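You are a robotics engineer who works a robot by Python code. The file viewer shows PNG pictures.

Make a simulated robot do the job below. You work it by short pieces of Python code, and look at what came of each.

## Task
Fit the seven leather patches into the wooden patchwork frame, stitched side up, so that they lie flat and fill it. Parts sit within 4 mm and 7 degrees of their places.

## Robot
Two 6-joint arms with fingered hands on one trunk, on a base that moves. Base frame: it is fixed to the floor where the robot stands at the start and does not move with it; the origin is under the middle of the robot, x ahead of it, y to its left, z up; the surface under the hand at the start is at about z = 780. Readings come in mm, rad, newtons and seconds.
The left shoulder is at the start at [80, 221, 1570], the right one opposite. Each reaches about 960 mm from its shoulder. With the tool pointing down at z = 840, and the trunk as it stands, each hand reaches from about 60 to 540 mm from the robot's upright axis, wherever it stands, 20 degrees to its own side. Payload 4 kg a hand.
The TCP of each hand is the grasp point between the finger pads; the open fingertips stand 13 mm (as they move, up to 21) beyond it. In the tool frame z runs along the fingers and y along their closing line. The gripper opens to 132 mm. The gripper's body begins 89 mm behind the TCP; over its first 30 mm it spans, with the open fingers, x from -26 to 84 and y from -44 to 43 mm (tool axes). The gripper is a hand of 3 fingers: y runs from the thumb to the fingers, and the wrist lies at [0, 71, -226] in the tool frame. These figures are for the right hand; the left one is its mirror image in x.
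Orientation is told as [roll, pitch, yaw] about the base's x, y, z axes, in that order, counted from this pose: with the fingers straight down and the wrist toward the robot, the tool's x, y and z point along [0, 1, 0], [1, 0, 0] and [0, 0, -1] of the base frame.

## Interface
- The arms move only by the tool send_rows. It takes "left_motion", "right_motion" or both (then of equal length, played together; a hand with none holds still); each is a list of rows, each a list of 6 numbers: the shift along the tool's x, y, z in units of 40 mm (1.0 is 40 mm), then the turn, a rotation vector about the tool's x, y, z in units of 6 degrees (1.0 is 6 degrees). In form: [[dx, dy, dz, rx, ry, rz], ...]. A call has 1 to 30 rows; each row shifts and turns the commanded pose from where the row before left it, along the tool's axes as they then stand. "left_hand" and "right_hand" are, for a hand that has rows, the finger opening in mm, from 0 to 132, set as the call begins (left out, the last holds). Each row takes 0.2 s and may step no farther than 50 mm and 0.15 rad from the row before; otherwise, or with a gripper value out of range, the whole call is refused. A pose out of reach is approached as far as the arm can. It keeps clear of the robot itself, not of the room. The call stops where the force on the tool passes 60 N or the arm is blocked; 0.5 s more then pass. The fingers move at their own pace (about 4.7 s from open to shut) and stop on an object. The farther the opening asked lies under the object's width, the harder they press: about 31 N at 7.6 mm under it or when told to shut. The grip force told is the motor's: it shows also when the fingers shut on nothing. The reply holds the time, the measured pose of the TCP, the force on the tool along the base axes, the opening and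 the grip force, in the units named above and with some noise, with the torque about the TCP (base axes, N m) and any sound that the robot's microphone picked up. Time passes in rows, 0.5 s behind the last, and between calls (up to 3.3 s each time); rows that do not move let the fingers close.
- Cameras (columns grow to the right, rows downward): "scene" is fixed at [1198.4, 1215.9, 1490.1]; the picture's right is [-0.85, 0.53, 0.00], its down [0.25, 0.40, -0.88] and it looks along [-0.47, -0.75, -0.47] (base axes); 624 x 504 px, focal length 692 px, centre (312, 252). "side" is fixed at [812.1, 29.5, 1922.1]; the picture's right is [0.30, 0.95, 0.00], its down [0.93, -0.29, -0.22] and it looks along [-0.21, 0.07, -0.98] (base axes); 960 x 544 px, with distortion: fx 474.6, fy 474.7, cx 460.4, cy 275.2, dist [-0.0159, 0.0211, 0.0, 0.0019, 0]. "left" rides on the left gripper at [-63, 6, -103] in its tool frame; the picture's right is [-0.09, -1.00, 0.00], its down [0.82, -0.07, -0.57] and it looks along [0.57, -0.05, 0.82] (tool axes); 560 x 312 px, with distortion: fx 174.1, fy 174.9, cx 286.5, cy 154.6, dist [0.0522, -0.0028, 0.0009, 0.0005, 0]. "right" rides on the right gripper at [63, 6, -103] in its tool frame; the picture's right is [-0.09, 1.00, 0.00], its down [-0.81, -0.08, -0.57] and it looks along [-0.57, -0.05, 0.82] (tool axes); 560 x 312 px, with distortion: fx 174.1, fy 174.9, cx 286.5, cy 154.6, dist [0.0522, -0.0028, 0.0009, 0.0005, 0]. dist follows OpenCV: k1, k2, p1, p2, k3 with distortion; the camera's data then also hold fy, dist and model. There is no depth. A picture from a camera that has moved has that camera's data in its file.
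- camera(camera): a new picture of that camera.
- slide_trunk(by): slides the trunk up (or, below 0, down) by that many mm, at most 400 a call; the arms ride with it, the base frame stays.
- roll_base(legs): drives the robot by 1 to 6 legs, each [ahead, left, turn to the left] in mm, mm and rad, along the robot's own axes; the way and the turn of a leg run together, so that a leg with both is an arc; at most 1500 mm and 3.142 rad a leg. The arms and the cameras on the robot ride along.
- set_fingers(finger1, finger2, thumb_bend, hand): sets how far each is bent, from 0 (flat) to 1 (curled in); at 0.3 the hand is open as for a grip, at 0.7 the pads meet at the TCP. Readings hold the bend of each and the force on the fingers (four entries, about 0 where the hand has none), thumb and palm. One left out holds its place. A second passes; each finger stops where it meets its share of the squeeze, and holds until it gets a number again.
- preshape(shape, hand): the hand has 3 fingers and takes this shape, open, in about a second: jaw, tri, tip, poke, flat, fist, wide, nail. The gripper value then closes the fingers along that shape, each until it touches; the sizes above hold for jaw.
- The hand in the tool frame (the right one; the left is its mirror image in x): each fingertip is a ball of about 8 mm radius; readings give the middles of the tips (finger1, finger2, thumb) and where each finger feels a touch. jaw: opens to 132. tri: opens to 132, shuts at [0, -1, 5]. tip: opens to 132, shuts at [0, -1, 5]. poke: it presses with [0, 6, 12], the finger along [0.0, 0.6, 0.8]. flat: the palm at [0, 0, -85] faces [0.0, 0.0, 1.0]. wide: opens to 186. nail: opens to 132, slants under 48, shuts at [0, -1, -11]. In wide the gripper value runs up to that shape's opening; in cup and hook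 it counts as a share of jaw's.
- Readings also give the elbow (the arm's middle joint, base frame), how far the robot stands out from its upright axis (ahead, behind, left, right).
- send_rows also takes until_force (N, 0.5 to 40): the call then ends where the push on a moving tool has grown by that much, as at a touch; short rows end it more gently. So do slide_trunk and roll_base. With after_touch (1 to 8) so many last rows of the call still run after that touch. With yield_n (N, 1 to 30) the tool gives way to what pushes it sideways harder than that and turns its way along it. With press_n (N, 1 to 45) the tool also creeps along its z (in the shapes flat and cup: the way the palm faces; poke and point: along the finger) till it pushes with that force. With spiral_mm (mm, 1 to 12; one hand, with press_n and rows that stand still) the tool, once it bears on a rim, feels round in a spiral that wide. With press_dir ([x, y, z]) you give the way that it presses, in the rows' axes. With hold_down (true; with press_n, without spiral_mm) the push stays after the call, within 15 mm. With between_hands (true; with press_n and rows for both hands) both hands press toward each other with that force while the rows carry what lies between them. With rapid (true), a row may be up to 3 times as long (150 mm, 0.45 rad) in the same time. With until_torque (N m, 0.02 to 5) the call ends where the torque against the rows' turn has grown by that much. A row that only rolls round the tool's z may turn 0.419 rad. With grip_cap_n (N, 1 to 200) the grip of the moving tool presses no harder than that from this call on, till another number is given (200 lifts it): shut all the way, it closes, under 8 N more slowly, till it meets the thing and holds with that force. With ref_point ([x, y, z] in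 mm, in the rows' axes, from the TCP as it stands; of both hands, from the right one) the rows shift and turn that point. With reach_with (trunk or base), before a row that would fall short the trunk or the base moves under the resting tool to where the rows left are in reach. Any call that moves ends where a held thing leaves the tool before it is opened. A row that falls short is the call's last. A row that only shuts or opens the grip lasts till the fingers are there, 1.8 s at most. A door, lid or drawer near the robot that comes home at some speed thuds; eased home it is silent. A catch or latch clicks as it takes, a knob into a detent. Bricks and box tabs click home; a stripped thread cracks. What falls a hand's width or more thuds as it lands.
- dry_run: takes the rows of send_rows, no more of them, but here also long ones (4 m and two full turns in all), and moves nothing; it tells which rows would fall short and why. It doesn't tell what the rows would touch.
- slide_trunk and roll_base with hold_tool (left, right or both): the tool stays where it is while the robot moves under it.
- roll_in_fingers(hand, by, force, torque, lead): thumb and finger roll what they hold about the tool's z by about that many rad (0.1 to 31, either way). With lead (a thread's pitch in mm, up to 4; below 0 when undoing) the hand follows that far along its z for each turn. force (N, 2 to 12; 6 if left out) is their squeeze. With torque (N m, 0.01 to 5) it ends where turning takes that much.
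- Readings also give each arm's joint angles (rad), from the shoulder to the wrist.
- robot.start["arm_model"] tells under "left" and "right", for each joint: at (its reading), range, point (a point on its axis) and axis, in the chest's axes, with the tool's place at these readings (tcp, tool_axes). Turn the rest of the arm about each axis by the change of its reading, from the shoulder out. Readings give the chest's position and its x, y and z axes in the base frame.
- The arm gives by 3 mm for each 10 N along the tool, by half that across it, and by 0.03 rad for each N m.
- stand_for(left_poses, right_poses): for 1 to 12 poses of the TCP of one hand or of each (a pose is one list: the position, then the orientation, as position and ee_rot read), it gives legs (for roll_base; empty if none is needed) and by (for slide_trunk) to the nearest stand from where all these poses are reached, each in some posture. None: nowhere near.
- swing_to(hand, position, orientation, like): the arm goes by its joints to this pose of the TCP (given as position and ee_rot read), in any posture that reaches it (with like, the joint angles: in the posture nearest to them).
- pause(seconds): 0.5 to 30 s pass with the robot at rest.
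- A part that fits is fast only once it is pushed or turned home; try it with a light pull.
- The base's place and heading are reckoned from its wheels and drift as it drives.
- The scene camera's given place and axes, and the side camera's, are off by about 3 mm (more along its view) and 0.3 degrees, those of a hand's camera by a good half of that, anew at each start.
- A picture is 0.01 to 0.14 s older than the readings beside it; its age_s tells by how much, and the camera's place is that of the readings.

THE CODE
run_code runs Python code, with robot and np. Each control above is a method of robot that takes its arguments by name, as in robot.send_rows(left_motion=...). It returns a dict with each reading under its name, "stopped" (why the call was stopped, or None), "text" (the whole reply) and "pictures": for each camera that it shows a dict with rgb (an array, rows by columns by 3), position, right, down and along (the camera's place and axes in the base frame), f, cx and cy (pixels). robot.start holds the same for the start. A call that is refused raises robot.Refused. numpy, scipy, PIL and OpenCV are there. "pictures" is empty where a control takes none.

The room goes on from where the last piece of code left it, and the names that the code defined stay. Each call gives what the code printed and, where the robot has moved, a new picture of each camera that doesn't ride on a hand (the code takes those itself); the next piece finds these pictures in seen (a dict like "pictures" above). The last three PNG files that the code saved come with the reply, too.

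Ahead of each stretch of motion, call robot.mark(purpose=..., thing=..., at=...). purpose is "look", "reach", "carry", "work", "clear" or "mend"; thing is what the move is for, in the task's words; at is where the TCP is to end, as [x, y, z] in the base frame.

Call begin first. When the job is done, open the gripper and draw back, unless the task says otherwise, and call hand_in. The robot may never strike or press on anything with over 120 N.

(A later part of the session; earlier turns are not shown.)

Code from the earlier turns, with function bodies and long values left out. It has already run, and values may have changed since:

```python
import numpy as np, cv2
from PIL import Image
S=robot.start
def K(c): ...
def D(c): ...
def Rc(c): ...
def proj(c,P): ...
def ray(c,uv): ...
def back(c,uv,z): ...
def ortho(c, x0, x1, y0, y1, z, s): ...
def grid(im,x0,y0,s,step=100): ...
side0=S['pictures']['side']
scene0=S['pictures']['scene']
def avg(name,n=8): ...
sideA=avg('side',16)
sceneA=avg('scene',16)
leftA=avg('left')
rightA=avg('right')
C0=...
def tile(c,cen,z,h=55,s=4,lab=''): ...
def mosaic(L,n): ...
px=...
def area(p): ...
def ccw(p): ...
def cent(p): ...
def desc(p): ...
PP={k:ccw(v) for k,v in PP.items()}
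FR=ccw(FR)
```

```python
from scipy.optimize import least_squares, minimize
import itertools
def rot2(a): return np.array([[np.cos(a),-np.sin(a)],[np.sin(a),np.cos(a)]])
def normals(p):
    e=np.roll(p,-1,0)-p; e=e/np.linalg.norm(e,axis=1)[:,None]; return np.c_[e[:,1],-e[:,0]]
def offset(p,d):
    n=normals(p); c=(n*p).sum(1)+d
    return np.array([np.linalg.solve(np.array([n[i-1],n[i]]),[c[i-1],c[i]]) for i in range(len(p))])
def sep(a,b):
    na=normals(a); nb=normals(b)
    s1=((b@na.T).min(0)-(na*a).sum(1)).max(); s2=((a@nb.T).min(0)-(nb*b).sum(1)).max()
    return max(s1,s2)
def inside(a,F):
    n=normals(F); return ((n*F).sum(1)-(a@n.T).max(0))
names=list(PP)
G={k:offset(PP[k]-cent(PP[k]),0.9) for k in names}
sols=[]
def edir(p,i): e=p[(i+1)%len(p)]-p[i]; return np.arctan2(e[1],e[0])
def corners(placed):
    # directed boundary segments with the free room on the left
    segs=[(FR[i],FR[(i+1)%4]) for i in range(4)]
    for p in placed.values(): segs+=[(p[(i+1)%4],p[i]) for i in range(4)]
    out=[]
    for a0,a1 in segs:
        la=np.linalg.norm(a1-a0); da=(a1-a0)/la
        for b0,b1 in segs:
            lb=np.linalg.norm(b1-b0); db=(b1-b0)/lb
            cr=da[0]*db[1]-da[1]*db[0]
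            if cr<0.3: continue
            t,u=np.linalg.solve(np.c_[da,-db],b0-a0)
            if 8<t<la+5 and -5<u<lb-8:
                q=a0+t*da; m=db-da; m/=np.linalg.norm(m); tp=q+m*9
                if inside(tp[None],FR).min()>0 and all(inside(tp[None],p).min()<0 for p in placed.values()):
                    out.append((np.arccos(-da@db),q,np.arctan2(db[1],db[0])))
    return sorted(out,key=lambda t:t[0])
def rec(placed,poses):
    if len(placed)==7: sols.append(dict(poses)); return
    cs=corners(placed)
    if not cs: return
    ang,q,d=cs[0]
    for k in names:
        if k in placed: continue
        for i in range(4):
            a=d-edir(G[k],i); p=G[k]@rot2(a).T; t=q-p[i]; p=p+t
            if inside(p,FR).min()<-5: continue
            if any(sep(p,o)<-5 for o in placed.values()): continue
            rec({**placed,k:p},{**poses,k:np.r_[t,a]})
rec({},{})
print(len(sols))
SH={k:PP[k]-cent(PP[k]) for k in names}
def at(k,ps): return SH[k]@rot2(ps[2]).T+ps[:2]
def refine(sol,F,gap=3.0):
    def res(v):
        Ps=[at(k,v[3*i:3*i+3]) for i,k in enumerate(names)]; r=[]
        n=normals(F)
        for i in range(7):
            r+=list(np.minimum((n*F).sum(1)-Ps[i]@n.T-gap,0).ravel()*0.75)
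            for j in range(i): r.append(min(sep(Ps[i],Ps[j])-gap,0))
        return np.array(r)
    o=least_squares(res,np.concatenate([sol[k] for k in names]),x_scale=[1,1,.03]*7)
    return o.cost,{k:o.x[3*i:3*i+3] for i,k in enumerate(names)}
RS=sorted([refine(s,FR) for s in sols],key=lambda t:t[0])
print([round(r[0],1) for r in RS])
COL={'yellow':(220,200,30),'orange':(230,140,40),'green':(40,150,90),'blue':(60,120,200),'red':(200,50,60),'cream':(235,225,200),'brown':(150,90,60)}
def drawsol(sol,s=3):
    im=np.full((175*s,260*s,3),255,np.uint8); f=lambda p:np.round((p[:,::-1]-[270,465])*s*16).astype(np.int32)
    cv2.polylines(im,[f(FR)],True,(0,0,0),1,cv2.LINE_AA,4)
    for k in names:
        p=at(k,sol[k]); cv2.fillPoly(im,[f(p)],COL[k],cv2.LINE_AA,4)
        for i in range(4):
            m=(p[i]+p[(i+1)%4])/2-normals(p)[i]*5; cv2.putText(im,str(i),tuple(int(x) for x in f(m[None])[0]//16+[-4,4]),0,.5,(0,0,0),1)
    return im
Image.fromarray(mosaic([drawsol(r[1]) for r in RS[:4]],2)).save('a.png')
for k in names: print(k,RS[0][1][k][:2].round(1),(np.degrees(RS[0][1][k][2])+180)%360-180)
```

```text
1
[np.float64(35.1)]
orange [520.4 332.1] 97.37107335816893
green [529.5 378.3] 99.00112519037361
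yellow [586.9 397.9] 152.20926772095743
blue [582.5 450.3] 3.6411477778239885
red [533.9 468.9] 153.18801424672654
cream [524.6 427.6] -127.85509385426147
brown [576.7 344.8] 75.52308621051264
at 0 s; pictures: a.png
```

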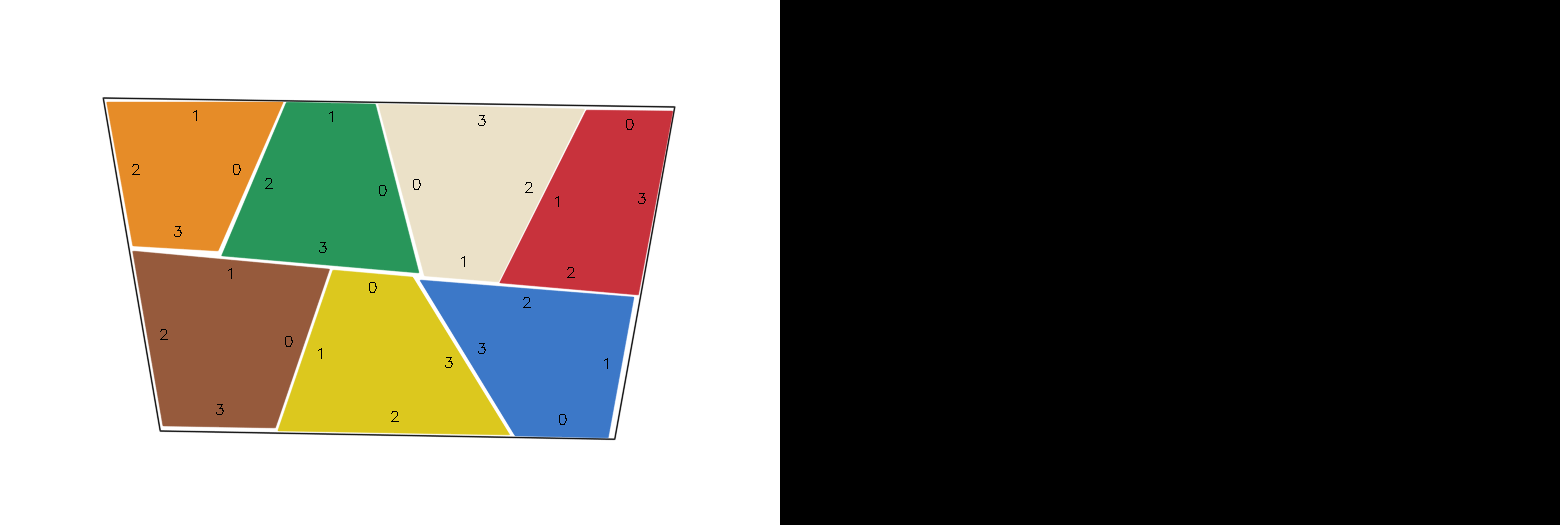

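```python
SOL=RS[0][1]
from scipy.spatial.transform import Rotation as Rot
def tri(obs):
    A=np.zeros((3,3)); b=np.zeros(3)
    for c,uv in obs:
        d=ray(c,uv)[0]; d/=np.linalg.norm(d); M=np.eye(3)-np.outer(d,d); A+=M; b+=M@c['position']
    p=np.linalg.solve(A,b); return p.round(1),[ (proj(c,p)[0]-uv).round(1) for c,uv in obs]
sc=lambda u,v:(30+u/3-.33,100+v/3-.33)
print('sign1 top R',tri([(sideA,(309,383)),(sceneA,sc(342,48))]))
print('sign1 top L',tri([(sideA,(528,318.5)),(sceneA,sc(583,233))]))
print('sign1 foot L',tri([(sideA,(494,274.5)),(sceneA,sc(811,553))]))
print('sign1 back L',tri([(sideA,(518,349)),(sceneA,sc(549,636))]))
print('sign2 top R',tri([(sideA,(701,344)),(sceneA,sc(578,510))]))
print('sign2 back R',tri([(sideA,(656,369)),(sceneA,sc(532,998))]))
print('rod2 top',tri([(sideA,(552,400)),(sceneA,sc(332,437))]))
print('rod1 top',tri([(sideA,proj(sideA,[472,-212,780])[0]),(rightA,(270,251))]))
def o2p(c,x0,y0,z,s,col,row): return proj(c,[x0+row/s,y0+col/s,z])[0]
for a,b in [((101,95),(91,77)),((940,104),(936,90)),((844,610),(838,595)),((188,604),(176,587))]:
    print('screw',tri([(sideA,o2p(sideA,465,270,792,4,*a)),(sceneA,o2p(sceneA,465,270,792,4,*b))]))
AM=S['arm_model']
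def fk(h,q,pts=False):
    m=AM[h]; R=np.eye(3); t=np.zeros(3); P=[]
    for i in range(7):
        p=np.array(m['point'][i]); P.append(R@p+t)
        a=np.array(m['axis'][i])
        if i==2: continue
        Ri=cv2.Rodrigues(a/np.linalg.norm(a)*(q[i]-m['at'][i]))[0]
        t=R@(p-Ri@p)+t; R=R@Ri
    T=R@np.array(m['tcp'])+t; A=R@np.array(m['tool_axes']).T
    return (T,A,np.array(P)) if pts else (T,A)
R0=np.array([[0,1,0],[1,0,0],[0,0,-1.]]).T
def Rrpy(r): return Rot.from_euler('xyz',r).as_matrix()@R0
def Ryaw(deg): return Rrpy([0,0,np.radians(deg)])
def rpy(R): return Rot.from_matrix(R@R0.T).as_euler('xyz')
ch=np.array(S['chest position']); CA=np.array(S['chest axes']).T
ims=[]
for c in (sideA,sceneA):
    im=cv2.resize(c['rgb'],None,fx=2,fy=2,interpolation=cv2.INTER_CUBIC)
    for h in ('left','right'):
        T,A,P=fk(h,S[h+'_joint angles'],True); P=P@CA.T+ch; T=CA@T+ch
        print(h,T.round(1),S[h+'_position'])
        for p,r in zip([P[3],P[4],P[5],P[6],T],[75,50,70,45,5]):
            uv=proj(c,p)[0]*2; d=(p-c['position'])@c['along']
            cv2.circle(im,(int(uv[0]),int(uv[1])),int(2*r*c['f']/d),(255,0,0),1)
    ims.append(im)
Image.fromarray(ims[0]).save('a.png'); Image.fromarray(ims[1]).save('b.png')
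for z in (0,200,300): print(z,back(sideA,[(420,228),(455,180),(333,205),(385,160),(413,150)],z).round(0))
```

```text
sign1 top R (array([ 733. , -232.4, 1046.3]), [array([ 0. , -0.4]), array([-0.3,  0. ])])
sign1 top L (array([ 739.2,  184. , 1044.1]), [array([ 0., -1.]), array([-1. ,  0.2])])
sign1 foot L (array([590. , 185.8, 784.3]), [array([ 0.1, -1. ]), array([-1.1,  0.3])])
sign1 back L (array([779.6, 183.3, 782. ]), [array([ 0. , -0.8]), array([-1. ,  0.2])])
sign2 top R (array([ 879.1,  473.3, 1040.6]), [array([-0. , -0.9]), array([-1.2,  0.2])])
sign2 back R (array([922.2, 477.9, 782.6]), [array([-0. , -0.3]), array([-0.5,  0.1])])
rod2 top (array([900. , 190.5, 958.7]), [array([-0. , -0.1]), array([-0.1,  0. ])])
rod1 top (array([ 525.1, -174.7,  956.2]), [array([0.1, 0.3]), array([-0.4,  0.1])])
screw (array([488. , 295.5, 794. ]), [array([ 0.1, -0.6]), array([-0.7,  0.3])])
screw (array([490.2, 505.2, 793.2]), [array([ 0.1, -0.5]), array([-0.7,  0.3])])
screw (array([616.6, 481.1, 793.6]), [array([ 0.1, -0.5]), array([-0.8,  0.3])])
screw (array([615.2, 317. , 794.4]), [array([ 0.1, -0.5]), array([-0.7,  0.2])])
left [440.7 591.8 984.5] [442.8, 595.5, 982.5]
right [564.9  16.5 985.2] [566.8, 18.7, 984.0]
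left [440.7 591.8 984.5] [442.8, 595.5, 982.5]
right [564.9  16.5 985.2] [566.8, 18.7, 984.0]
0 [[ 155.   56.    0.]
 [ -10.  262.    0.]
 [ -57. -273.    0.]
 [-192.   -4.    0.]
 [-201.  127.    0.]]
200 [[ 223.   53.  200.]
 [  76.  238.  200.]
 [  33. -242.  200.]
 [ -88.   -0.  200.]
 [ -96.  117.  200.]]
300 [[ 257.   51.  300.]
 [ 118.  226.  300.]
 [  78. -226.  300.]
 [ -36.    2.  300.]
 [ -43.  112.  300.]]
at 0 s; pictures: a.png, b.png
```

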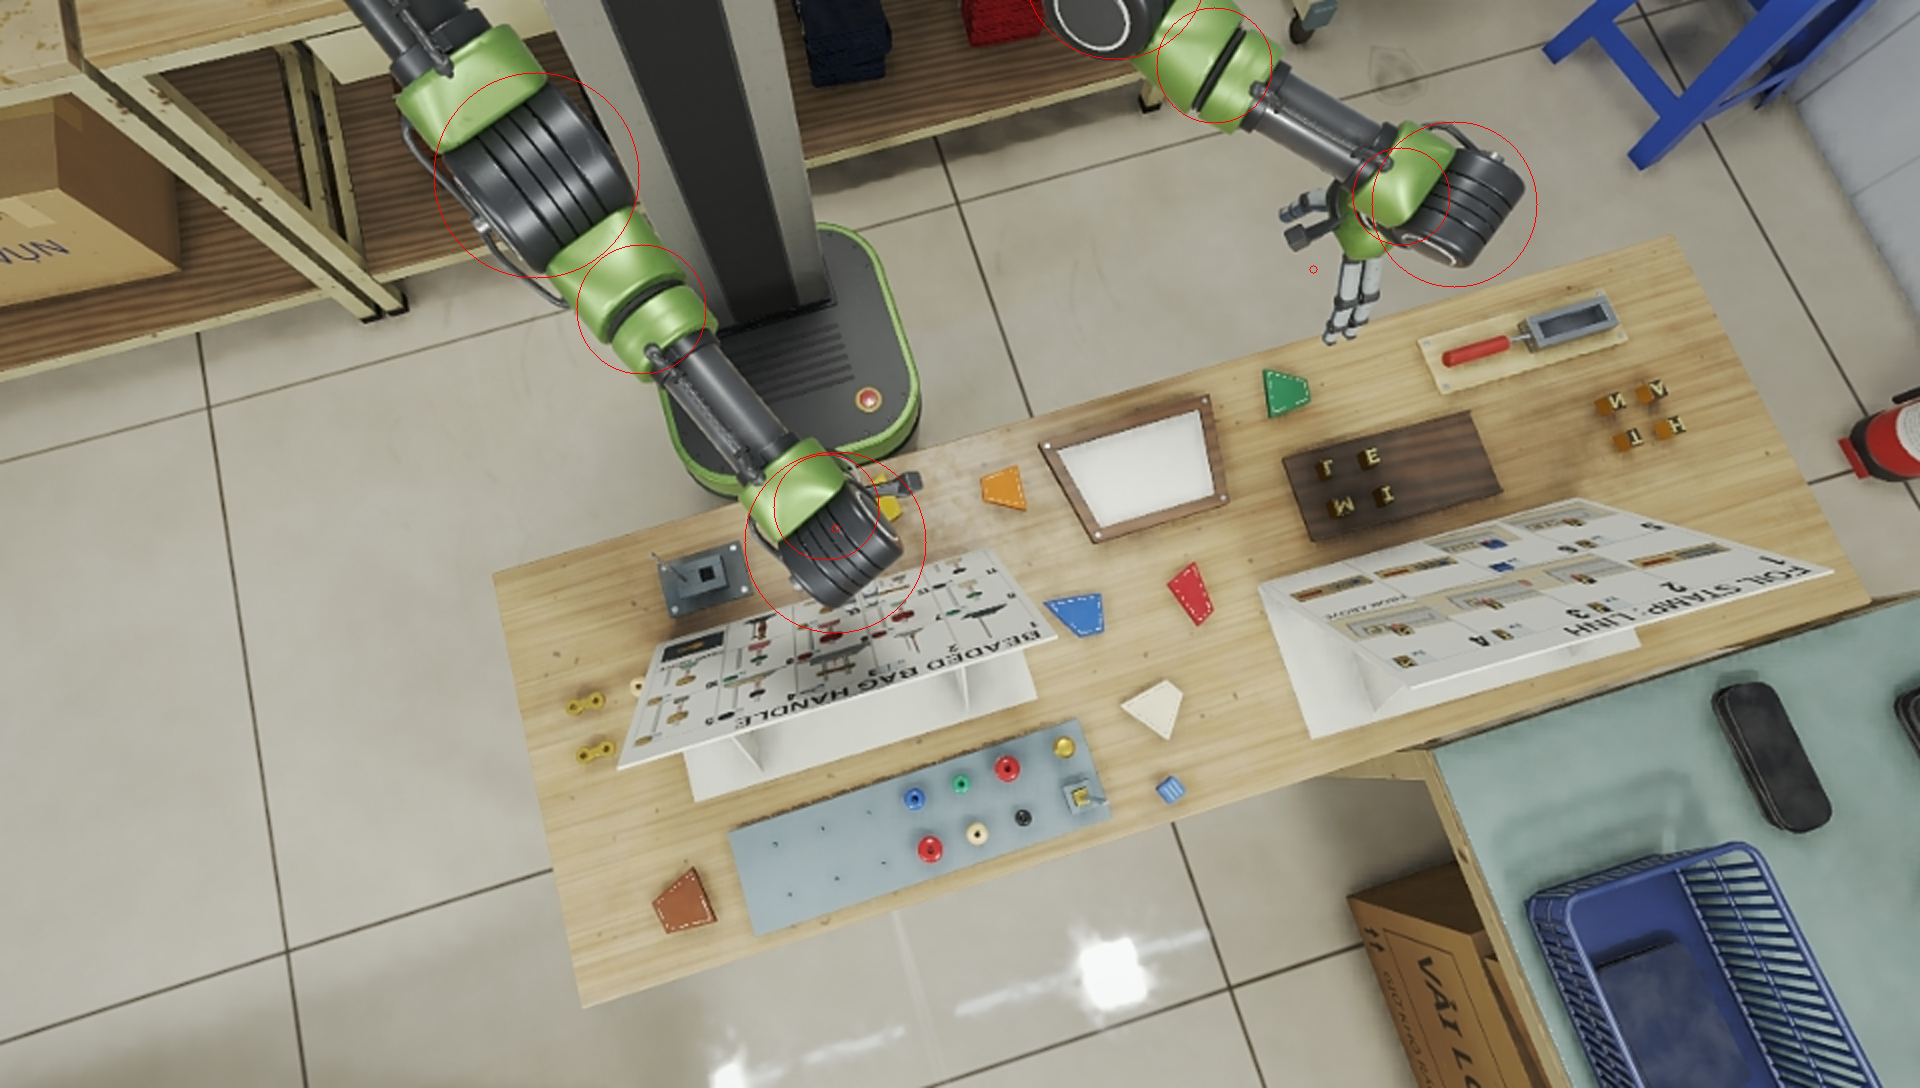

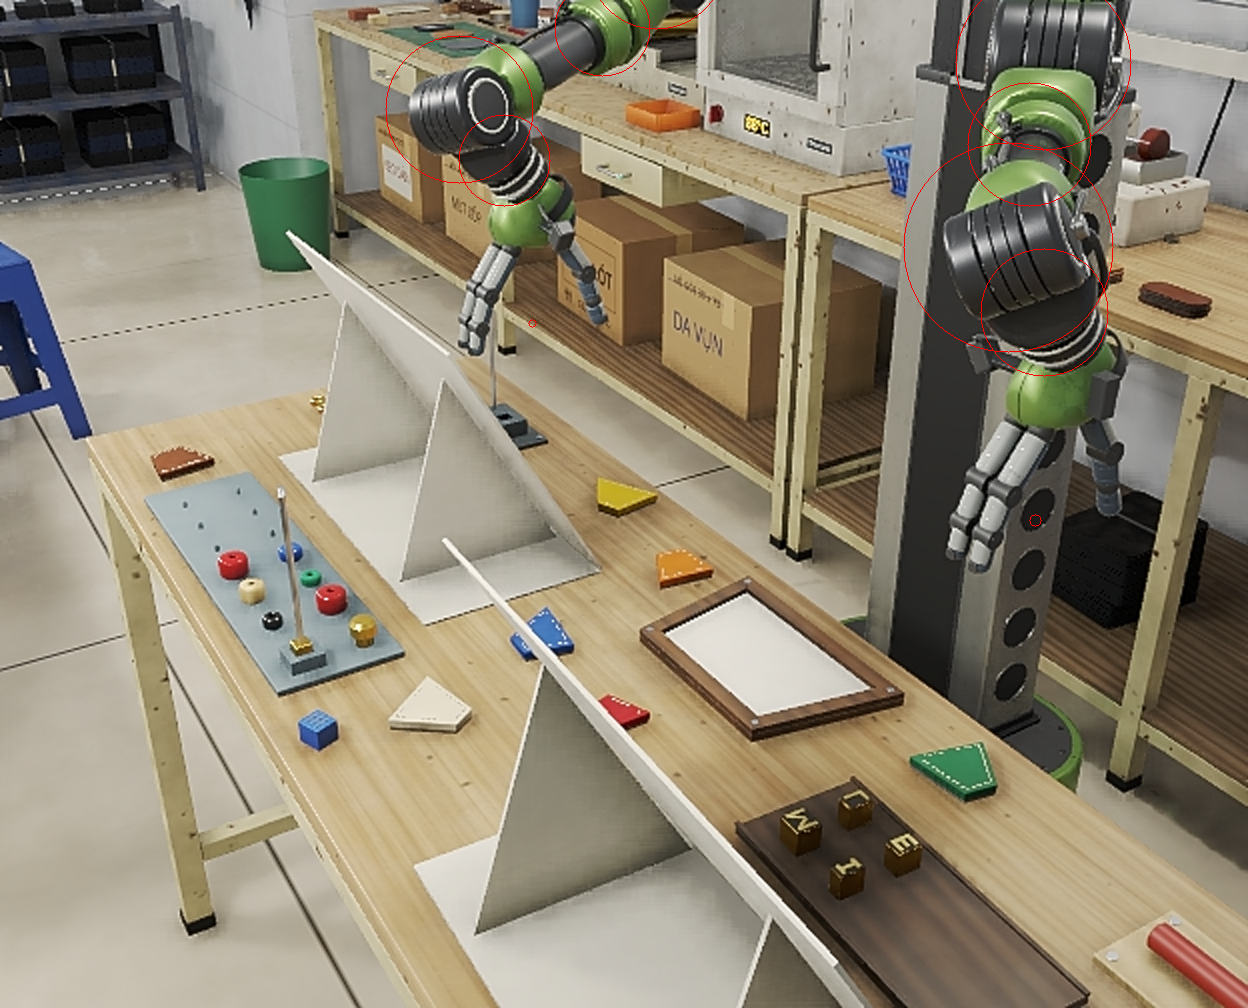

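```python
IDX=[0,1,3,4,5,6]
def wrap(a): return (a+np.pi)%(2*np.pi)-np.pi
def ik(h,p,R,chest,q0,lim=False):
    q=np.array(q0,float); pt=np.array(p)-chest
    for it in range(60):
        m=AM[h]; Rr=np.eye(3); t=np.zeros(3); P=[]; A=[]
        for i in IDX:
            pp=np.array(m['point'][i]); a=np.array(m['axis'][i]); a=a/np.linalg.norm(a)
            P.append(Rr@pp+t); A.append(Rr@a)
            Ri=cv2.Rodrigues(a*(q[i]-m['at'][i]))[0]; t=Rr@(pp-Ri@pp)+t; Rr=Rr@Ri
        T=Rr@np.array(m['tcp'])+t; Ax=Rr@np.array(m['tool_axes']).T
        e=np.r_[pt-T,200*cv2.Rodrigues(R@Ax.T)[0].ravel()]
        if np.linalg.norm(e)<0.2: break
        P=np.array(P);A=np.array(A); J=np.vstack([np.cross(A,T-P).T,200*A.T])
        dq=J.T@np.linalg.solve(J@J.T+25*np.eye(6),e); dq*=min(1,0.3/np.abs(dq).max())
        q[IDX]+=dq; q[3]=max(q[3],0.1)
    return q,np.linalg.norm(e)
def margin(h,q):
    r=np.array(AM[h]['range']); return np.minimum(q-r[:,0],r[:,1]-q)[IDX]
def seed(h,p,yaw,chest):
    R=Ryaw(yaw); w=np.array(p)+R@[0,71,-226]-chest; sg=1 if h=='left' else -1
    al=np.arctan2(w[1]-sg*221,w[0]-75); q=np.array([sg*al,.9,0,.8,0,-2.0,0.])
    rel=wrap(np.radians(yaw)-al)
    for f in np.linspace(0,1,8):
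        Rf=Ryaw(np.degrees(al+rel*f)); q,e=ik(h,w+chest-Rf@[0,71,-226],Rf,chest,q)
    return q,e
GE={'orange':(1,3),'green':(3,1),'cream':(3,1),'red':(2,0),'brown':(3,1),'yellow':(2,0),'blue':(2,0)}
def grasp(p,f,t):
    n=normals(p); y=n[f]; u=np.array([-y[1],y[0]])
    sf=sorted([p[f]@u,p[(f+1)%4]@u]); st=sorted([p[t]@u,p[(t+1)%4]@u])
    lo=max(sf[0]+12.3,st[0]); hi=min(sf[1]-12.3,st[1]); mg=min(8,(hi-lo)/2)
    s=np.clip(cent(p)@u,lo+mg,hi-mg)
    yf=p[f]@y; yt=(p[t]@n[t]-s*(u@n[t]))/(y@n[t])
    return s*u+(yf+yt)/2*y,np.degrees(np.arctan2(y[1],y[0])),yf-yt,(s-lo,hi-s,s-cent(p)@u)
HAND={'orange':'right','yellow':'right','brown':'right','green':'left','cream':'left','red':'left','blue':'left'}
for k in names:
    g=grasp(PP[k],*GE[k]); g2=grasp(at(k,SOL[k]),*GE[k])
    print(k,g[0].round(1),round(g[1],1),'w',round(g[2],1),np.round(g[3],1),'->',g2[0].round(1),round(g2[1],1))
def scan(b,zc,hands=HAND,verbose=False):
    chest=np.array([b[0]+5,b[1]+2,zc]); out={}
    for k in names:
        for nm,p in (('pick',PP[k]),('put',at(k,SOL[k]))):
            if k=='brown' and nm=='pick': continue
            g=grasp(p,*GE[k]); mm=9
            for z in (800,850):
                q,e=seed(hands[k],[*g[0],z],g[1],chest); m=margin(hands[k],q)
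                mm=min(mm,m.min() if e<1 else -e)
                if verbose: print(k,nm,z,q.round(2),round(e,1))
            out[k[:3]+nm]=round(float(mm),2)
    return out
for bx in (200,270,330):
  for by in (300,380):
    for zc in (1420,1480,1540):
        o=scan((bx,by),zc); print(bx,by,zc,{k:v for k,v in o.items() if v<0.08})
```

```text
orange [523.7 224.4] 82.6 w 48.7 [10.3 14.3  0. ] -> [523.3 332.1] -180.0
green [514.3 612.1] -104.1 w 53.8 [15.6 13.8  0. ] -> [526.1 378.7] -5.1
yellow [500.4  71.4] -153.4 w 52.5 [17.7  8.8  0. ] -> [582.7 398. ] -1.1
blue [704.6 266.1] 171.9 w 48.5 [15.4  8.  -1.5] -> [586.  451.5] 175.6
red [719.9 404.5] -158.0 w 60.0 [ 5.   5.  -1.3] -> [531.6 467.8] -4.8
cream [830.9 317.7] -53.5 w 57.4 [ 9.  15.5  0. ] -> [529.2 427.5] 178.7
brown [ 880.3 -277.8] -76.4 w 55.7 [ 6.3  6.3 -1.4] -> [579.1 343.3] -0.9
200 300 1420 {'orapick': -0.24, 'greput': -0.4, 'yelput': -0.17, 'redput': -0.46, 'crepick': -34.42, 'broput': -0.25}
200 300 1480 {'orapick': -0.09, 'greput': -0.24, 'yelput': -0.01, 'redput': -0.29, 'crepick': -61.4, 'broput': -0.09}
200 300 1540 {'orapick': 0.07, 'greput': -0.07, 'redput': -0.11, 'crepick': -91.73}
200 380 1420 {'orapick': -0.1, 'greput': -0.32, 'yelput': -0.28, 'redput': -0.41, 'crepick': -58.84, 'broput': -0.34}
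200 380 1480 {'orapick': 0.04, 'greput': -0.17, 'yelput': -0.12, 'redput': -0.25, 'crepick': -84.99, 'broput': -0.18}
200 380 1540 {'greput': 0.0, 'yelput': 0.06, 'redput': -0.07, 'crepick': -114.5, 'broput': -0.01}
270 300 1420 {'orapick': -0.31, 'greput': -0.36, 'yelput': -0.15, 'redput': -0.43, 'crepick': -0.12, 'broput': -0.22}
270 300 1480 {'orapick': -0.15, 'greput': -0.19, 'yelput': -0.01, 'redput': -0.25, 'crepick': -20.93, 'broput': -0.07}
270 300 1540 {'orapick': 0.01, 'greput': -0.03, 'redput': -0.08, 'crepick': -54.98}
270 380 1420 {'orapick': -0.16, 'greput': -0.27, 'yelput': -0.26, 'redput': -0.37, 'crepick': -17.04, 'broput': -0.32}
270 380 1480 {'orapick': -0.01, 'greput': -0.12, 'yelput': -0.1, 'redput': -0.21, 'crepick': -45.74, 'broput': -0.16}
270 380 1540 {'greput': 0.04, 'yelput': 0.06, 'redput': -0.04, 'crepick': -76.44, 'broput': -0.0}
330 300 1420 {'orapick': -0.36, 'greput': -0.27, 'yelput': -0.11, 'redput': -0.36, 'crepick': -0.25, 'broput': -0.17}
330 300 1480 {'orapick': -0.2, 'greput': -0.12, 'yelput': 0.03, 'redput': -0.19, 'crepick': -0.06, 'broput': -0.03}
330 300 1540 {'orapick': -0.04, 'greput': 0.04, 'redput': -0.03, 'crepick': -20.45}
330 380 1420 {'orapick': -0.21, 'greput': -0.19, 'yelput': -0.2, 'redput': -0.29, 'crepick': -0.19, 'broput': -0.26}
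330 380 1480 {'orapick': -0.06, 'greput': -0.04, 'yelput': -0.06, 'redput': -0.13, 'crepick': -13.64, 'broput': -0.11}
330 380 1540 {'redput': 0.02, 'crepick': -44.1, 'broput': 0.04}
at 0 s; pictures: none, as the robot has not moved
```

```python
def quadpts(a,b,c,d,n=25):
    a,b,c,d=map(np.array,(a,b,c,d)); u,v=np.meshgrid(np.linspace(0,1,n),np.linspace(0,1,n)); u=u.reshape(-1,1); v=v.reshape(-1,1)
    return (a*(1-u)+b*u)*(1-v)+(d*(1-u)+c*u)*v
OBS={'sign1':np.vstack([quadpts((583,-235,780),(588,188,780),(739,186,1046),(733,-235,1046)),quadpts((590,-152,780),(768,-152,780),(712,-152,1000),(712,-152,1000),12),quadpts((590,102,780),(768,102,780),(712,102,1000),(712,102,1000),12)]),
'sign2':quadpts((730,480,780),(745,905,780),(895,897,1044),(879,473,1044)),
'rod1':np.linspace((525,-175,780),(525,-175,958),15),'rod2':np.linspace((900,192,780),(900,192,960),15),
'stamps':quadpts((605,610,822),(605,690,822),(690,690,822),(690,610,822),5),
'beads':quadpts((830,0,815),(830,215,815),(925,215,815),(925,0,815),8),
'holder':quadpts((505,820,820),(505,1060,820),(555,1060,820),(555,820,820),8),'cube':np.array([[915,295,803.]])}
def spheres(h,q,chest,op=132):
    T,A,P=fk(h,q,True); P=P+chest; T=T+chest; sg=1 if h=='right' else -1
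    L=[(P[3],75),(P[5],68),(P[6],48)]+[(P[3]*(1-t)+P[5]*t,50) for t in (.2,.35,.5,.65,.8)]+[(P[1]*(1-t)+P[3]*t,60) for t in (.3,.55,.8)]
    w=op/2+8
    L+=[(T+A@v,r) for v,r in [((0,0,-120),45),((sg*66,6,-108),22),((0,(w+25)/2+5,-45),28),((0,-(w+25)/2-5,-45),14),((12,w,5),10),((-12,w,5),10),((0,-w,5),10)]]
    return L
def clear(h,q,chest,op=132):
    L=spheres(h,q,chest,op); C=np.array([l[0] for l in L]); r=np.array([l[1] for l in L])
    o={k:float((np.linalg.norm(C[:,None]-v[None],axis=2).min(1)-r).min()) for k,v in OBS.items()}
    k=min(o,key=o.get); return round(o[k]),k
for bx in (170,220,270,320):
  for by in (300,350,400):
    o=scan((bx,by),1580)
    cr=[]
    for zc in range(1280,1580,30):
        chest=np.array([bx+5,by+2,zc]); ms=[]
        for z in (798,850):
            q,e=seed('left',[831,318,z],-53.5,chest); ms.append(margin('left',q).min() if e<1 else -1)
        if min(ms)>-0.1: cr.append((zc,round(min(ms),2),clear('left',q,chest,80)))
    print(bx,by,{k:v for k,v in o.items() if v<0.15},cr)
print()
for bx in (170,220,270):
  for by in (-60,-120,-200):
    cr=[]
    for zc in range(1220,1580,30):
        chest=np.array([bx+5,by+2,zc]); ms=[]
        for z in (850,798):
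            q,e=seed('right',[880,-278,z],-76.4,chest); ms.append(margin('right',q).min() if e<1 else -1)
        if min(ms)>-0.1: cr.append((zc,round(float(min(ms)),2),clear('right',q,chest,80)))
    print(bx,by,cr)
```

```text
170 300 {'greput': 0.06, 'yelput': -36.34, 'bluput': 0.13, 'redput': 0.02, 'crepick': -131.16, 'broput': -12.15} []
170 350 {'greput': 0.1, 'yelput': -15.57, 'blupick': -30.23, 'redput': 0.04, 'crepick': -144.07} []
170 400 {'blupick': -57.08, 'redpick': -9.4, 'redput': 0.07, 'crepick': -159.02, 'broput': 0.12} []
220 300 {'greput': 0.06, 'yelput': -10.05, 'redput': 0.01, 'crepick': -102.48} []
220 350 {'greput': 0.1, 'redput': 0.03, 'crepick': -115.97} []
220 400 {'blupick': -18.89, 'redput': 0.07, 'crepick': -131.53, 'broput': 0.09} []
270 300 {'orapick': 0.12, 'greput': 0.08, 'redput': 0.03, 'crepick': -81.49} [(1430, np.float64(-0.08), (53, 'cube'))]
270 350 {'greput': 0.12, 'redput': 0.05, 'crepick': -89.24} []
270 400 {'redput': 0.09, 'crepick': -105.45, 'broput': 0.1} []
320 300 {'orapick': 0.08, 'greput': 0.13, 'redput': 0.07, 'crepick': -53.38} [(1490, np.float64(-0.0), (53, 'cube'))]
320 350 {'orapick': 0.14, 'redput': 0.1, 'crepick': -65.03} [(1460, np.float64(-0.07), (53, 'cube'))]
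320 400 {'redput': 0.13, 'crepick': -88.25, 'broput': 0.12} []

170 -60 [(1220, -0.01, (45, 'sign1')), (1250, 0.04, (44, 'sign1')), (1280, 0.1, (45, 'sign1')), (1310, 0.17, (46, 'sign1'))]
170 -120 [(1220, 0.04, (61, 'sign1')), (1250, 0.09, (60, 'sign1')), (1280, 0.15, (60, 'sign1')), (1310, 0.21, (61, 'sign1')), (1340, 0.29, (69, 'sign1'))]
170 -200 [(1220, 0.13, (82, 'sign1')), (1250, 0.18, (82, 'sign1')), (1280, 0.24, (81, 'sign1')), (1310, 0.31, (82, 'sign1'))]
220 -60 [(1250, -0.07, (40, 'sign1')), (1280, -0.02, (44, 'sign1')), (1310, 0.04, (43, 'sign1')), (1340, 0.1, (43, 'sign1')), (1370, 0.17, (45, 'sign1')), (1400, 0.25, (52, 'sign1'))]
220 -120 [(1220, -0.06, (60, 'sign1')), (1250, -0.01, (62, 'sign1')), (1280, 0.04, (61, 'sign1')), (1310, 0.1, (60, 'sign1')), (1340, 0.16, (60, 'sign1')), (1370, 0.23, (61, 'sign1')), (1400, 0.3, (66, 'sign1')), (1430, 0.18, (85, 'sign1'))]
220 -200 [(1220, 0.03, (85, 'sign1')), (1250, 0.08, (84, 'sign1')), (1280, 0.13, (83, 'sign1')), (1310, 0.19, (83, 'sign1')), (1340, 0.25, (83, 'sign1')), (1370, 0.32, (84, 'sign1')), (1400, 0.4, (88, 'sign1'))]
270 -60 [(1280, -0.1, (37, 'sign1')), (1310, -0.04, (40, 'sign1')), (1340, 0.01, (41, 'sign1')), (1370, 0.08, (41, 'sign1')), (1400, 0.14, (42, 'sign1')), (1430, 0.22, (46, 'sign1')), (1460, 0.29, (56, 'sign1')), (1490, 0.18, (85, 'sign1'))]
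270 -120 [(1250, -0.09, (60, 'sign1')), (1280, -0.03, (61, 'sign1')), (1310, 0.02, (61, 'sign1')), (1340, 0.08, (60, 'sign1')), (1370, 0.14, (60, 'sign1')), (1400, 0.21, (60, 'sign1')), (1430, 0.28, (63, 'sign1')), (1460, 0.35, (70, 'sign1')), (1490, 0.35, (87, 'sign1'))]
270 -200 [(1220, -0.04, (89, 'sign1')), (1250, 0.01, (87, 'sign1')), (1280, 0.07, (86, 'sign1')), (1310, 0.12, (85, 'sign1')), (1340, 0.18, (85, 'sign1')), (1370, 0.24, (85, 'sign1')), (1400, 0.31, (85, 'sign1')), (1430, 0.38, (87, 'sign1')), (1460, 0.46, (91, 'sign1'))]
at 0 s; pictures: none, as the robot has not moved
```

```python
from scipy.interpolate import PchipInterpolator
LAST=dict(S)
CMD={h:(np.array(S[h+'_position'],float),Ryaw(0)) for h in ('left','right')}
def meas(h,r=None):
    r=r or LAST; return np.array(r[h+'_position'],float),Rrpy(r[h+'_ee_rot'])
def RT(yaw,tx=0,ty=0): return Ryaw(yaw)@Rot.from_rotvec(np.radians([tx,ty,0])).as_matrix()
def unRT(R,near=0):
    y=np.degrees(np.arctan2(R[1,1],R[0,1]))
    for i in range(3):
        v=np.degrees(Rot.from_matrix(Ryaw(y).T@R).as_rotvec()); y-=v[2]
    y=near+(y-near+180)%360-180
    return np.array([y,v[0],v[1]])
def mkpath(start,wps,n=None,vmax=45,wmax=8.0,ease=True):
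    # wps: [x,y,z,yaw(,tx,ty)], yaw continuous from first waypoint
    W=[np.r_[w,np.zeros(6-len(w))] for w in wps]
    W=np.array([np.r_[start[0],unRT(start[1],W[0][3])]]+W)
    d=np.maximum(np.linalg.norm(np.diff(W[:,:3],axis=0),axis=1)/vmax,np.linalg.norm(np.diff(W[:,3:],axis=0),axis=1)/wmax)+1e-6
    u=np.r_[0,np.cumsum(d)]; f=PchipInterpolator(u,W); uu=np.linspace(0,u[-1],400); Q=f(uu)
    dd=np.maximum(np.linalg.norm(np.diff(Q[:,:3],axis=0),axis=1)/vmax,np.linalg.norm(np.diff(Q[:,3:],axis=0),axis=1)/wmax)+1e-9
    s=np.r_[0,np.cumsum(dd)]
    def prof(n):
        v=np.ones(n)
        if ease and n>=3: v[0]=v[-1]=.5
        if ease and n>=8: v[0]=.5; v[-1]=.3; v[-2]=.7
        return v
    if n is None:
        n=1
        while prof(n).sum()<s[-1]: n+=1
    v=prof(n); ss=np.cumsum(v)/v.sum()*s[-1]
    return [(w[:3],RT(*w[3:])) for w in f(np.interp(ss,s,uu))]
def rows_of(start,path):
    p,R=start; out=[]
    for p2,R2 in path:
        out.append([float(x) for x in np.r_[R.T@(p2-p)/40,np.degrees(Rot.from_matrix(R.T@R2).as_rotvec())/6]]); p,R=p2,R2
    return out
def check(h,path,chest=None,q=None,op=132,verbose=False):
    chest=np.array(LAST['chest position']) if chest is None else np.array(chest,float)
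    q=np.array(LAST[h+'_joint angles']) if q is None else q
    wm=(9,);wc=(999,);we=0;dq=0
    for i,(p,R) in enumerate(path):
        q2,e=ik(h,p,R,chest,q); dq=max(dq,np.abs(q2-q).max()); q=q2; m=margin(h,q); c=clear(h,q,chest,op)
        wm=min(wm,(round(float(m.min()),2),IDX[int(m.argmin())],i)); wc=min(wc,(*c,i)); we=max(we,e)
        if verbose: print(i,p.round(),q.round(2),c,round(e,1))
    print(h,'n',len(path),'margin',wm,'clear',wc,'err %.1f dq %.2f'%(we,dq),'q',q.round(2)); return q
for b in [(280,0,1460),(300,0,1490),(320,0,1500),(320,20,1500),(340,20,1520),(340,40,1510)]:
    chest=np.array([b[0]+5,b[1]+2,b[2]]); o=[]
    for h,p,y in (('left',(831,318),-53.5),('right',(880,-278),-76.4)):
        for z in (798,900):
            q,e=seed(h,[*p,z],y,chest); o.append((round(float(margin(h,q).min()),2),round(e),clear(h,q,chest,80)))
    print(b,o)
print(robot.stand_for(left_poses=[[831,318,800,0,0,np.radians(-53.5)]],right_poses=[[880,-278,800,0,0,np.radians(-76.4)]]))
pr=mkpath(CMD['right'],[[592,-165,1000,-62],[548,-340,985,-76.4]]); pl=mkpath(CMD['left'],[[432,335,975,-53.5]],n=len(pr))
qr=check('right',pr,op=100,verbose=True); ql=check('left',pl,verbose=True)
print(robot.dry_run(left_motion=rows_of(CMD['left'],pl),right_motion=rows_of(CMD['right'],pr))['text'])
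```

```text
(280, 0, 1460) [(0.27, 0, (21, 'sign1')), (-0.0, 0, (54, 'sign1')), (0.4, 0, (42, 'sign1')), (0.1, 0, (65, 'sign1'))]
(300, 0, 1490) [(0.33, 0, (24, 'sign1')), (0.05, 0, (59, 'sign1')), (0.47, 0, (50, 'sign1')), (0.14, 0, (72, 'sign1'))]
(320, 0, 1500) [(0.33, 0, (24, 'sign1')), (0.05, 0, (60, 'sign1')), (0.44, 0, (46, 'sign1')), (0.13, 0, (71, 'sign1'))]
(320, 20, 1500) [(0.31, 0, (28, 'sign1')), (0.03, 0, (63, 'sign1')), (0.44, 0, (45, 'sign1')), (0.12, 0, (68, 'sign1'))]
(340, 20, 1520) [(0.35, 0, (30, 'rod2')), (0.06, 0, (66, 'sign1')), (0.47, 0, (49, 'sign1')), (0.14, 0, (72, 'sign1'))]
(340, 40, 1510) [(0.29, 0, (30, 'rod2')), (0.01, 0, (67, 'sign1')), (0.42, 0, (41, 'sign1')), (0.1, 0, (66, 'sign1'))]
{'stopped': None, 'text': 'legs: [[450.0, 0.0, 0.0]]\nby: -100.0', 'legs': [[450.0, 0.0, 0.0]], 'by': -100.0, 'pictures': {}}
0 [570.  15. 986.] [-0.39  0.73  0.    0.64  0.32 -2.    0.5 ] (52, 'sign1') 0.0
1 [576.   5. 990.] [-0.36  0.7   0.    0.69  0.38 -1.99  0.61] (48, 'sign1') 0.0
2 [581.  -8. 993.] [-0.32  0.67  0.    0.76  0.44 -1.99  0.72] (46, 'sign1') 0.0
3 [585. -24. 995.] [-0.28  0.64  0.    0.83  0.49 -1.98  0.82] (44, 'sign1') 0.0
4 [588. -44. 997.] [-0.24  0.6   0.    0.9   0.54 -1.96  0.93] (45, 'sign1') 0.0
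5 [590. -68. 999.] [-0.19  0.56  0.    0.98  0.58 -1.95  1.02] (46, 'sign1') 0.0
6 [591. -97. 999.] [-0.12  0.52  0.    1.05  0.61 -1.93  1.1 ] (49, 'sign1') 0.0
7 [ 592. -134. 1000.] [-0.05  0.48  0.    1.11  0.63 -1.92  1.16] (53, 'sign1') 0.0
8 [ 592. -176. 1000.] [ 0.03  0.46  0.    1.15  0.64 -1.91  1.2 ] (57, 'sign1') 0.0
9 [ 584. -218.  998.] [ 0.12  0.43  0.    1.19  0.64 -1.92  1.21] (42, 'rod1') 0.0
10 [ 573. -259.  994.] [ 0.2   0.4   0.    1.22  0.64 -1.94  1.19] (42, 'rod1') 0.0
11 [ 561. -300.  990.] [ 0.29  0.39  0.    1.23  0.63 -1.96  1.15] (66, 'rod1') 0.0
12 [ 552. -328.  986.] [ 0.35  0.38  0.    1.22  0.61 -1.97  1.12] (90, 'rod1') 0.0
13 [ 548. -340.  985.] [ 0.37  0.38  0.    1.22  0.61 -1.98  1.1 ] (101, 'rod1') 0.2
right n 14 margin (0.01, 5, 0) clear (42, 'rod1', 9) err 0.2 dq 0.11 q [ 0.37  0.38  0.    1.22  0.61 -1.98  1.1 ]
0 [442. 585. 982.] [ 0.7   0.54  0.    0.96 -0.5  -2.01 -0.83] (169, 'stamps') 0.1
1 [442. 564. 982.] [ 0.66  0.47  0.    1.06 -0.52 -2.02 -0.89] (173, 'stamps') 0.0
2 [441. 543. 981.] [ 0.63  0.42  0.    1.15 -0.55 -2.03 -0.94] (181, 'stamps') 0.0
3 [440. 523. 980.] [ 0.59  0.37  0.    1.23 -0.57 -2.03 -0.99] (192, 'stamps') 0.0
4 [439. 502. 980.] [ 0.55  0.32  0.    1.3  -0.59 -2.03 -1.04] (206, 'stamps') 0.0
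5 [438. 481. 979.] [ 0.5   0.27  0.    1.36 -0.6  -2.03 -1.08] (222, 'stamps') 0.0
6 [437. 460. 979.] [ 0.46  0.23  0.    1.42 -0.62 -2.02 -1.11] (240, 'stamps') 0.0
7 [436. 439. 978.] [ 0.41  0.19  0.    1.47 -0.63 -2.02 -1.15] (260, 'stamps') 0.0
8 [435. 418. 977.] [ 0.36  0.16  0.    1.51 -0.64 -2.01 -1.17] (244, 'sign1') 0.0
9 [435. 398. 977.] [ 0.31  0.12  0.    1.55 -0.65 -2.   -1.2 ] (231, 'sign1') 0.0
10 [434. 377. 976.] [ 0.26  0.09  0.    1.59 -0.65 -1.99 -1.22] (218, 'sign1') 0.0
11 [433. 356. 976.] [ 0.2   0.06  0.    1.62 -0.66 -1.98 -1.24] (206, 'sign1') 0.0
12 [432. 341. 975.] [ 0.16  0.05  0.    1.64 -0.66 -1.98 -1.25] (199, 'sign1') 0.0
13 [432. 335. 975.] [ 0.15  0.04  0.    1.65 -0.66 -1.97 -1.26] (196, 'sign1') 0.1
left n 14 margin (-0.03, 5, 3) clear (169, 'stamps', 0) err 0.1 dq 0.10 q [ 0.15  0.04  0.    1.65 -0.66 -1.97 -1.26]
left hand would fall short: row 2, 3 (row 2: joint 5 at its end (1 is at the shoulder); short by 22.0 mm and 0.07 rad; another posture of the arm reaches the last pose; with reach_with the robot looks for a place from which the rows are in reach)
left fingertips at the last pose, as now bent (base frame): [[465.0, 266.0, 971.0], [484.0, 280.0, 971.0], [386.0, 393.0, 972.0]]
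right fingertips at the last pose, as now bent (base frame): [[576.0, -410.0, 980.0], [553.0, -416.0, 980.0], [529.0, -268.0, 981.0]]
at 0 s; pictures: scene, side
```

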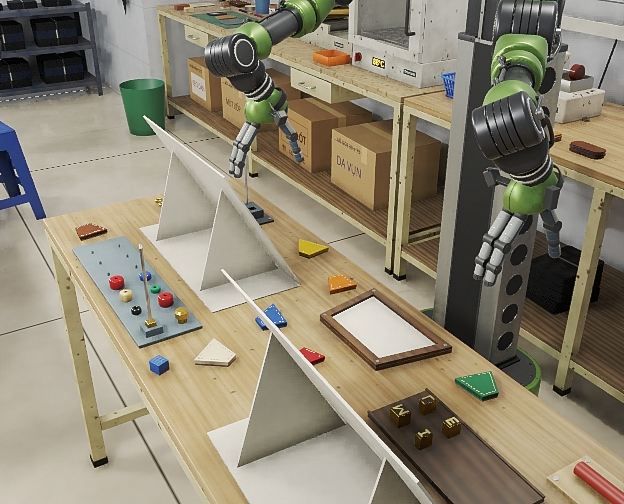

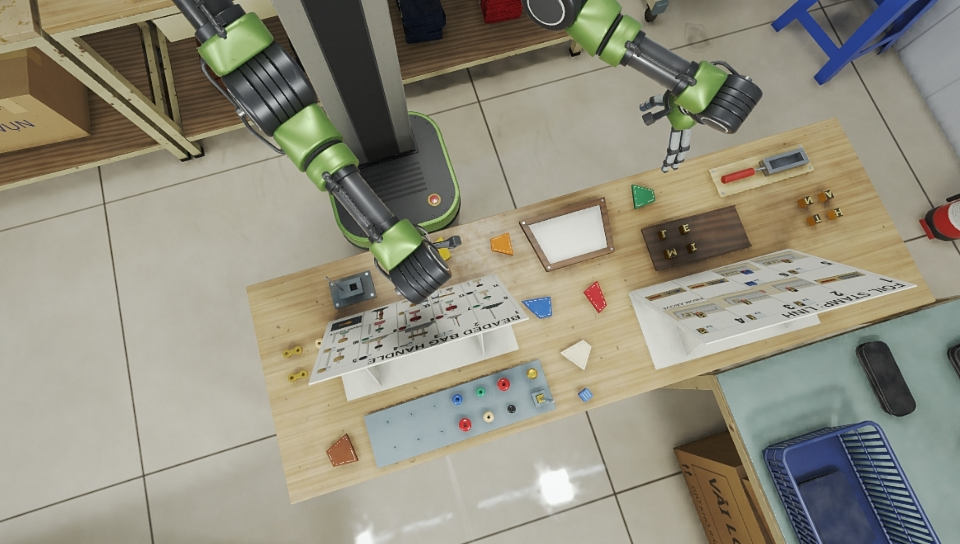

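```python
LOG=[]
def show(r,hands=('left','right')):
    print('t',r.get('time_s'),'stopped:',r['stopped'],'chest',r.get('chest position'),'base',r.get('robot x, y, heading'))
    for h in hands:
        p,R=meas(h,r); c=CMD[h]
        print(' ',h,p,unRT(R).round(2),'| cmd',c[0].round(1),unRT(c[1]).round(2),'| F',r[h+'_force'],'open',r[h+'_opening'],'grip',r[h+'_finger_force'],r[h+'_finger forces'],'tips',r[h+'_fingertips'])
    for k in r:
        if k not in S: print('  ',k,r[k])
def upd(r):
    LAST.clear(); LAST.update(r); LOG.append({k:v for k,v in r.items() if k!='pictures'}); return r
def go(left=None,right=None,dry=True,**kw):
    a={}
    if left is not None: a['left_motion']=rows_of(CMD['left'],left)
    if right is not None: a['right_motion']=rows_of(CMD['right'],right)
    if dry:
        t=robot.dry_run(**a)['text']
        if 'fall short' in t: raise RuntimeError(t)
    r=upd(robot.send_rows(**a,**kw))
    for h,p in (('left',left),('right',right)):
        if p is not None: CMD[h]=p[-1] if r['stopped'] is None else meas(h,r)
    show(r,[h for h,p in (('left',left),('right',right)) if p is not None]); return r
VIEWS={'L0':leftA,'R0':rightA}
def snap(h,name,n=8,fn=None):
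    c=avg(h,n); c['hand']=h; c['tool']=meas(h); c['tips']=LAST[h+'_fingertips']; VIEWS[name]=c
    if fn: Image.fromarray(c['rgb']).resize((1400,780),Image.LANCZOS).save(fn)
    return c
pl=mkpath(CMD['left'],[[441,545,962,-20],[432,320,940,-53.5]],n=len(pr))
check('left',pl)
robot.mark(purpose='reach',thing='brown and cream leather patches',at=[548,-340,985])
r=go(left=pl,right=pr,left_hand=80,right_hand=80)
print(r['text'])
c=snap('left','L1',fn='a.png'); c=snap('right','R1',fn='b.png')
print(robot.camera(camera='left').keys())
```

```text
left n 14 margin (0.02, 5, 0) clear (163, 'stamps', 1) err 0.1 dq 0.07 q [ 0.11  0.04  0.    1.55 -0.63 -1.92 -1.16]
t 3.4 stopped: None chest [3.7, -1.1, 1571.2] base [0.0, -0.2, 0.001]
  left [430.1 318.2 940.8] [-53.46   0.29  -0.06] | cmd [432. 320. 940.] [-53.5   0.    0. ] | F [-0.5, 0.1, -0.2] open 81.9 grip 0.1 [0.1, 0.0, 0.0, 0.0, 0.1, 0.0] tips [[-11.9, 48.0, 6.1], [11.7, 47.9, 6.1], [0.9, -49.2, 4.5]]
  right [ 549.2 -341.5  986.1] [-7.655e+01 -2.300e-01  6.000e-02] | cmd [ 548. -340.  985.] [-76.4   0.    0. ] | F [1.1, 0.3, -0.7] open 81.2 grip 0.1 [0.1, 0.0, 0.0, 0.0, 0.0, 0.0] tips [[12.2, 48.2, 6.4], [-12.1, 48.2, 6.4], [-0.3, -49.4, 3.4]]
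   left joints allow a turn about the tool's z of [1.745, -0.175]
   right joints allow a turn about the tool's z of [1.92, 0.0]
time_s: 3.4
left_position: [430.1, 318.2, 940.8]
left_ee_rot: [-0.001, 0.005, -0.933]
left_force: [-0.5, 0.1, -0.2]
left_wrist_torque: [0.04, 0.0, -0.01]
left_opening: 81.9
left_finger_force: 0.1
left_shape: jaw
left_bend: [0.46, 0.46, 0.45]
left_finger forces: [0.1, 0.0, 0.0, 0.0, 0.1, 0.0]
left_fingertips: [[-11.9, 48.0, 6.1], [11.7, 47.9, 6.1], [0.9, -49.2, 4.5]]
left_joint angles: [0.103, 0.031, 0.0, 1.567, -0.635, -1.927, -1.162]
left_elbow: [129.4, 226.4, 1196.4]
right_position: [549.2, -341.5, 986.1]
right_ee_rot: [0.001, -0.004, -1.336]
right_force: [1.1, 0.3, -0.7]
right_wrist_torque: [0.01, -0.01, 0.0]
right_opening: 81.2
right_finger_force: 0.1
right_shape: jaw
right_bend: [0.46, 0.46, 0.46]
right_finger forces: [0.1, 0.0, 0.0, 0.0, 0.0, 0.0]
right_fingertips: [[12.2, 48.2, 6.4], [-12.1, 48.2, 6.4], [-0.3, -49.4, 3.4]]
right_joint angles: [0.372, 0.379, 0.0, 1.236, 0.611, -1.979, 1.107]
right_elbow: [241.9, -283.6, 1236.9]
left joints allow a turn about the tool's z of: [1.745, -0.175]
right joints allow a turn about the tool's z of: [1.92, 0.0]
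trunk travel left (down, up): [-823.0, 17.0]
robot x, y, heading: [0.0, -0.2, 0.001]
stands out: [639.0, 290.0, 386.0, 469.0]
chest position: [3.7, -1.1, 1571.2]
chest axes: [[1.0, 0.0, -0.0023], [0.0, 1.0, 0.0002], [0.0023, -0.0002, 1.0]]
dict_keys(['stopped', 'text', 'taken', 'pictures'])
at 3 s; pictures: scene, side, a.png, b.png
```

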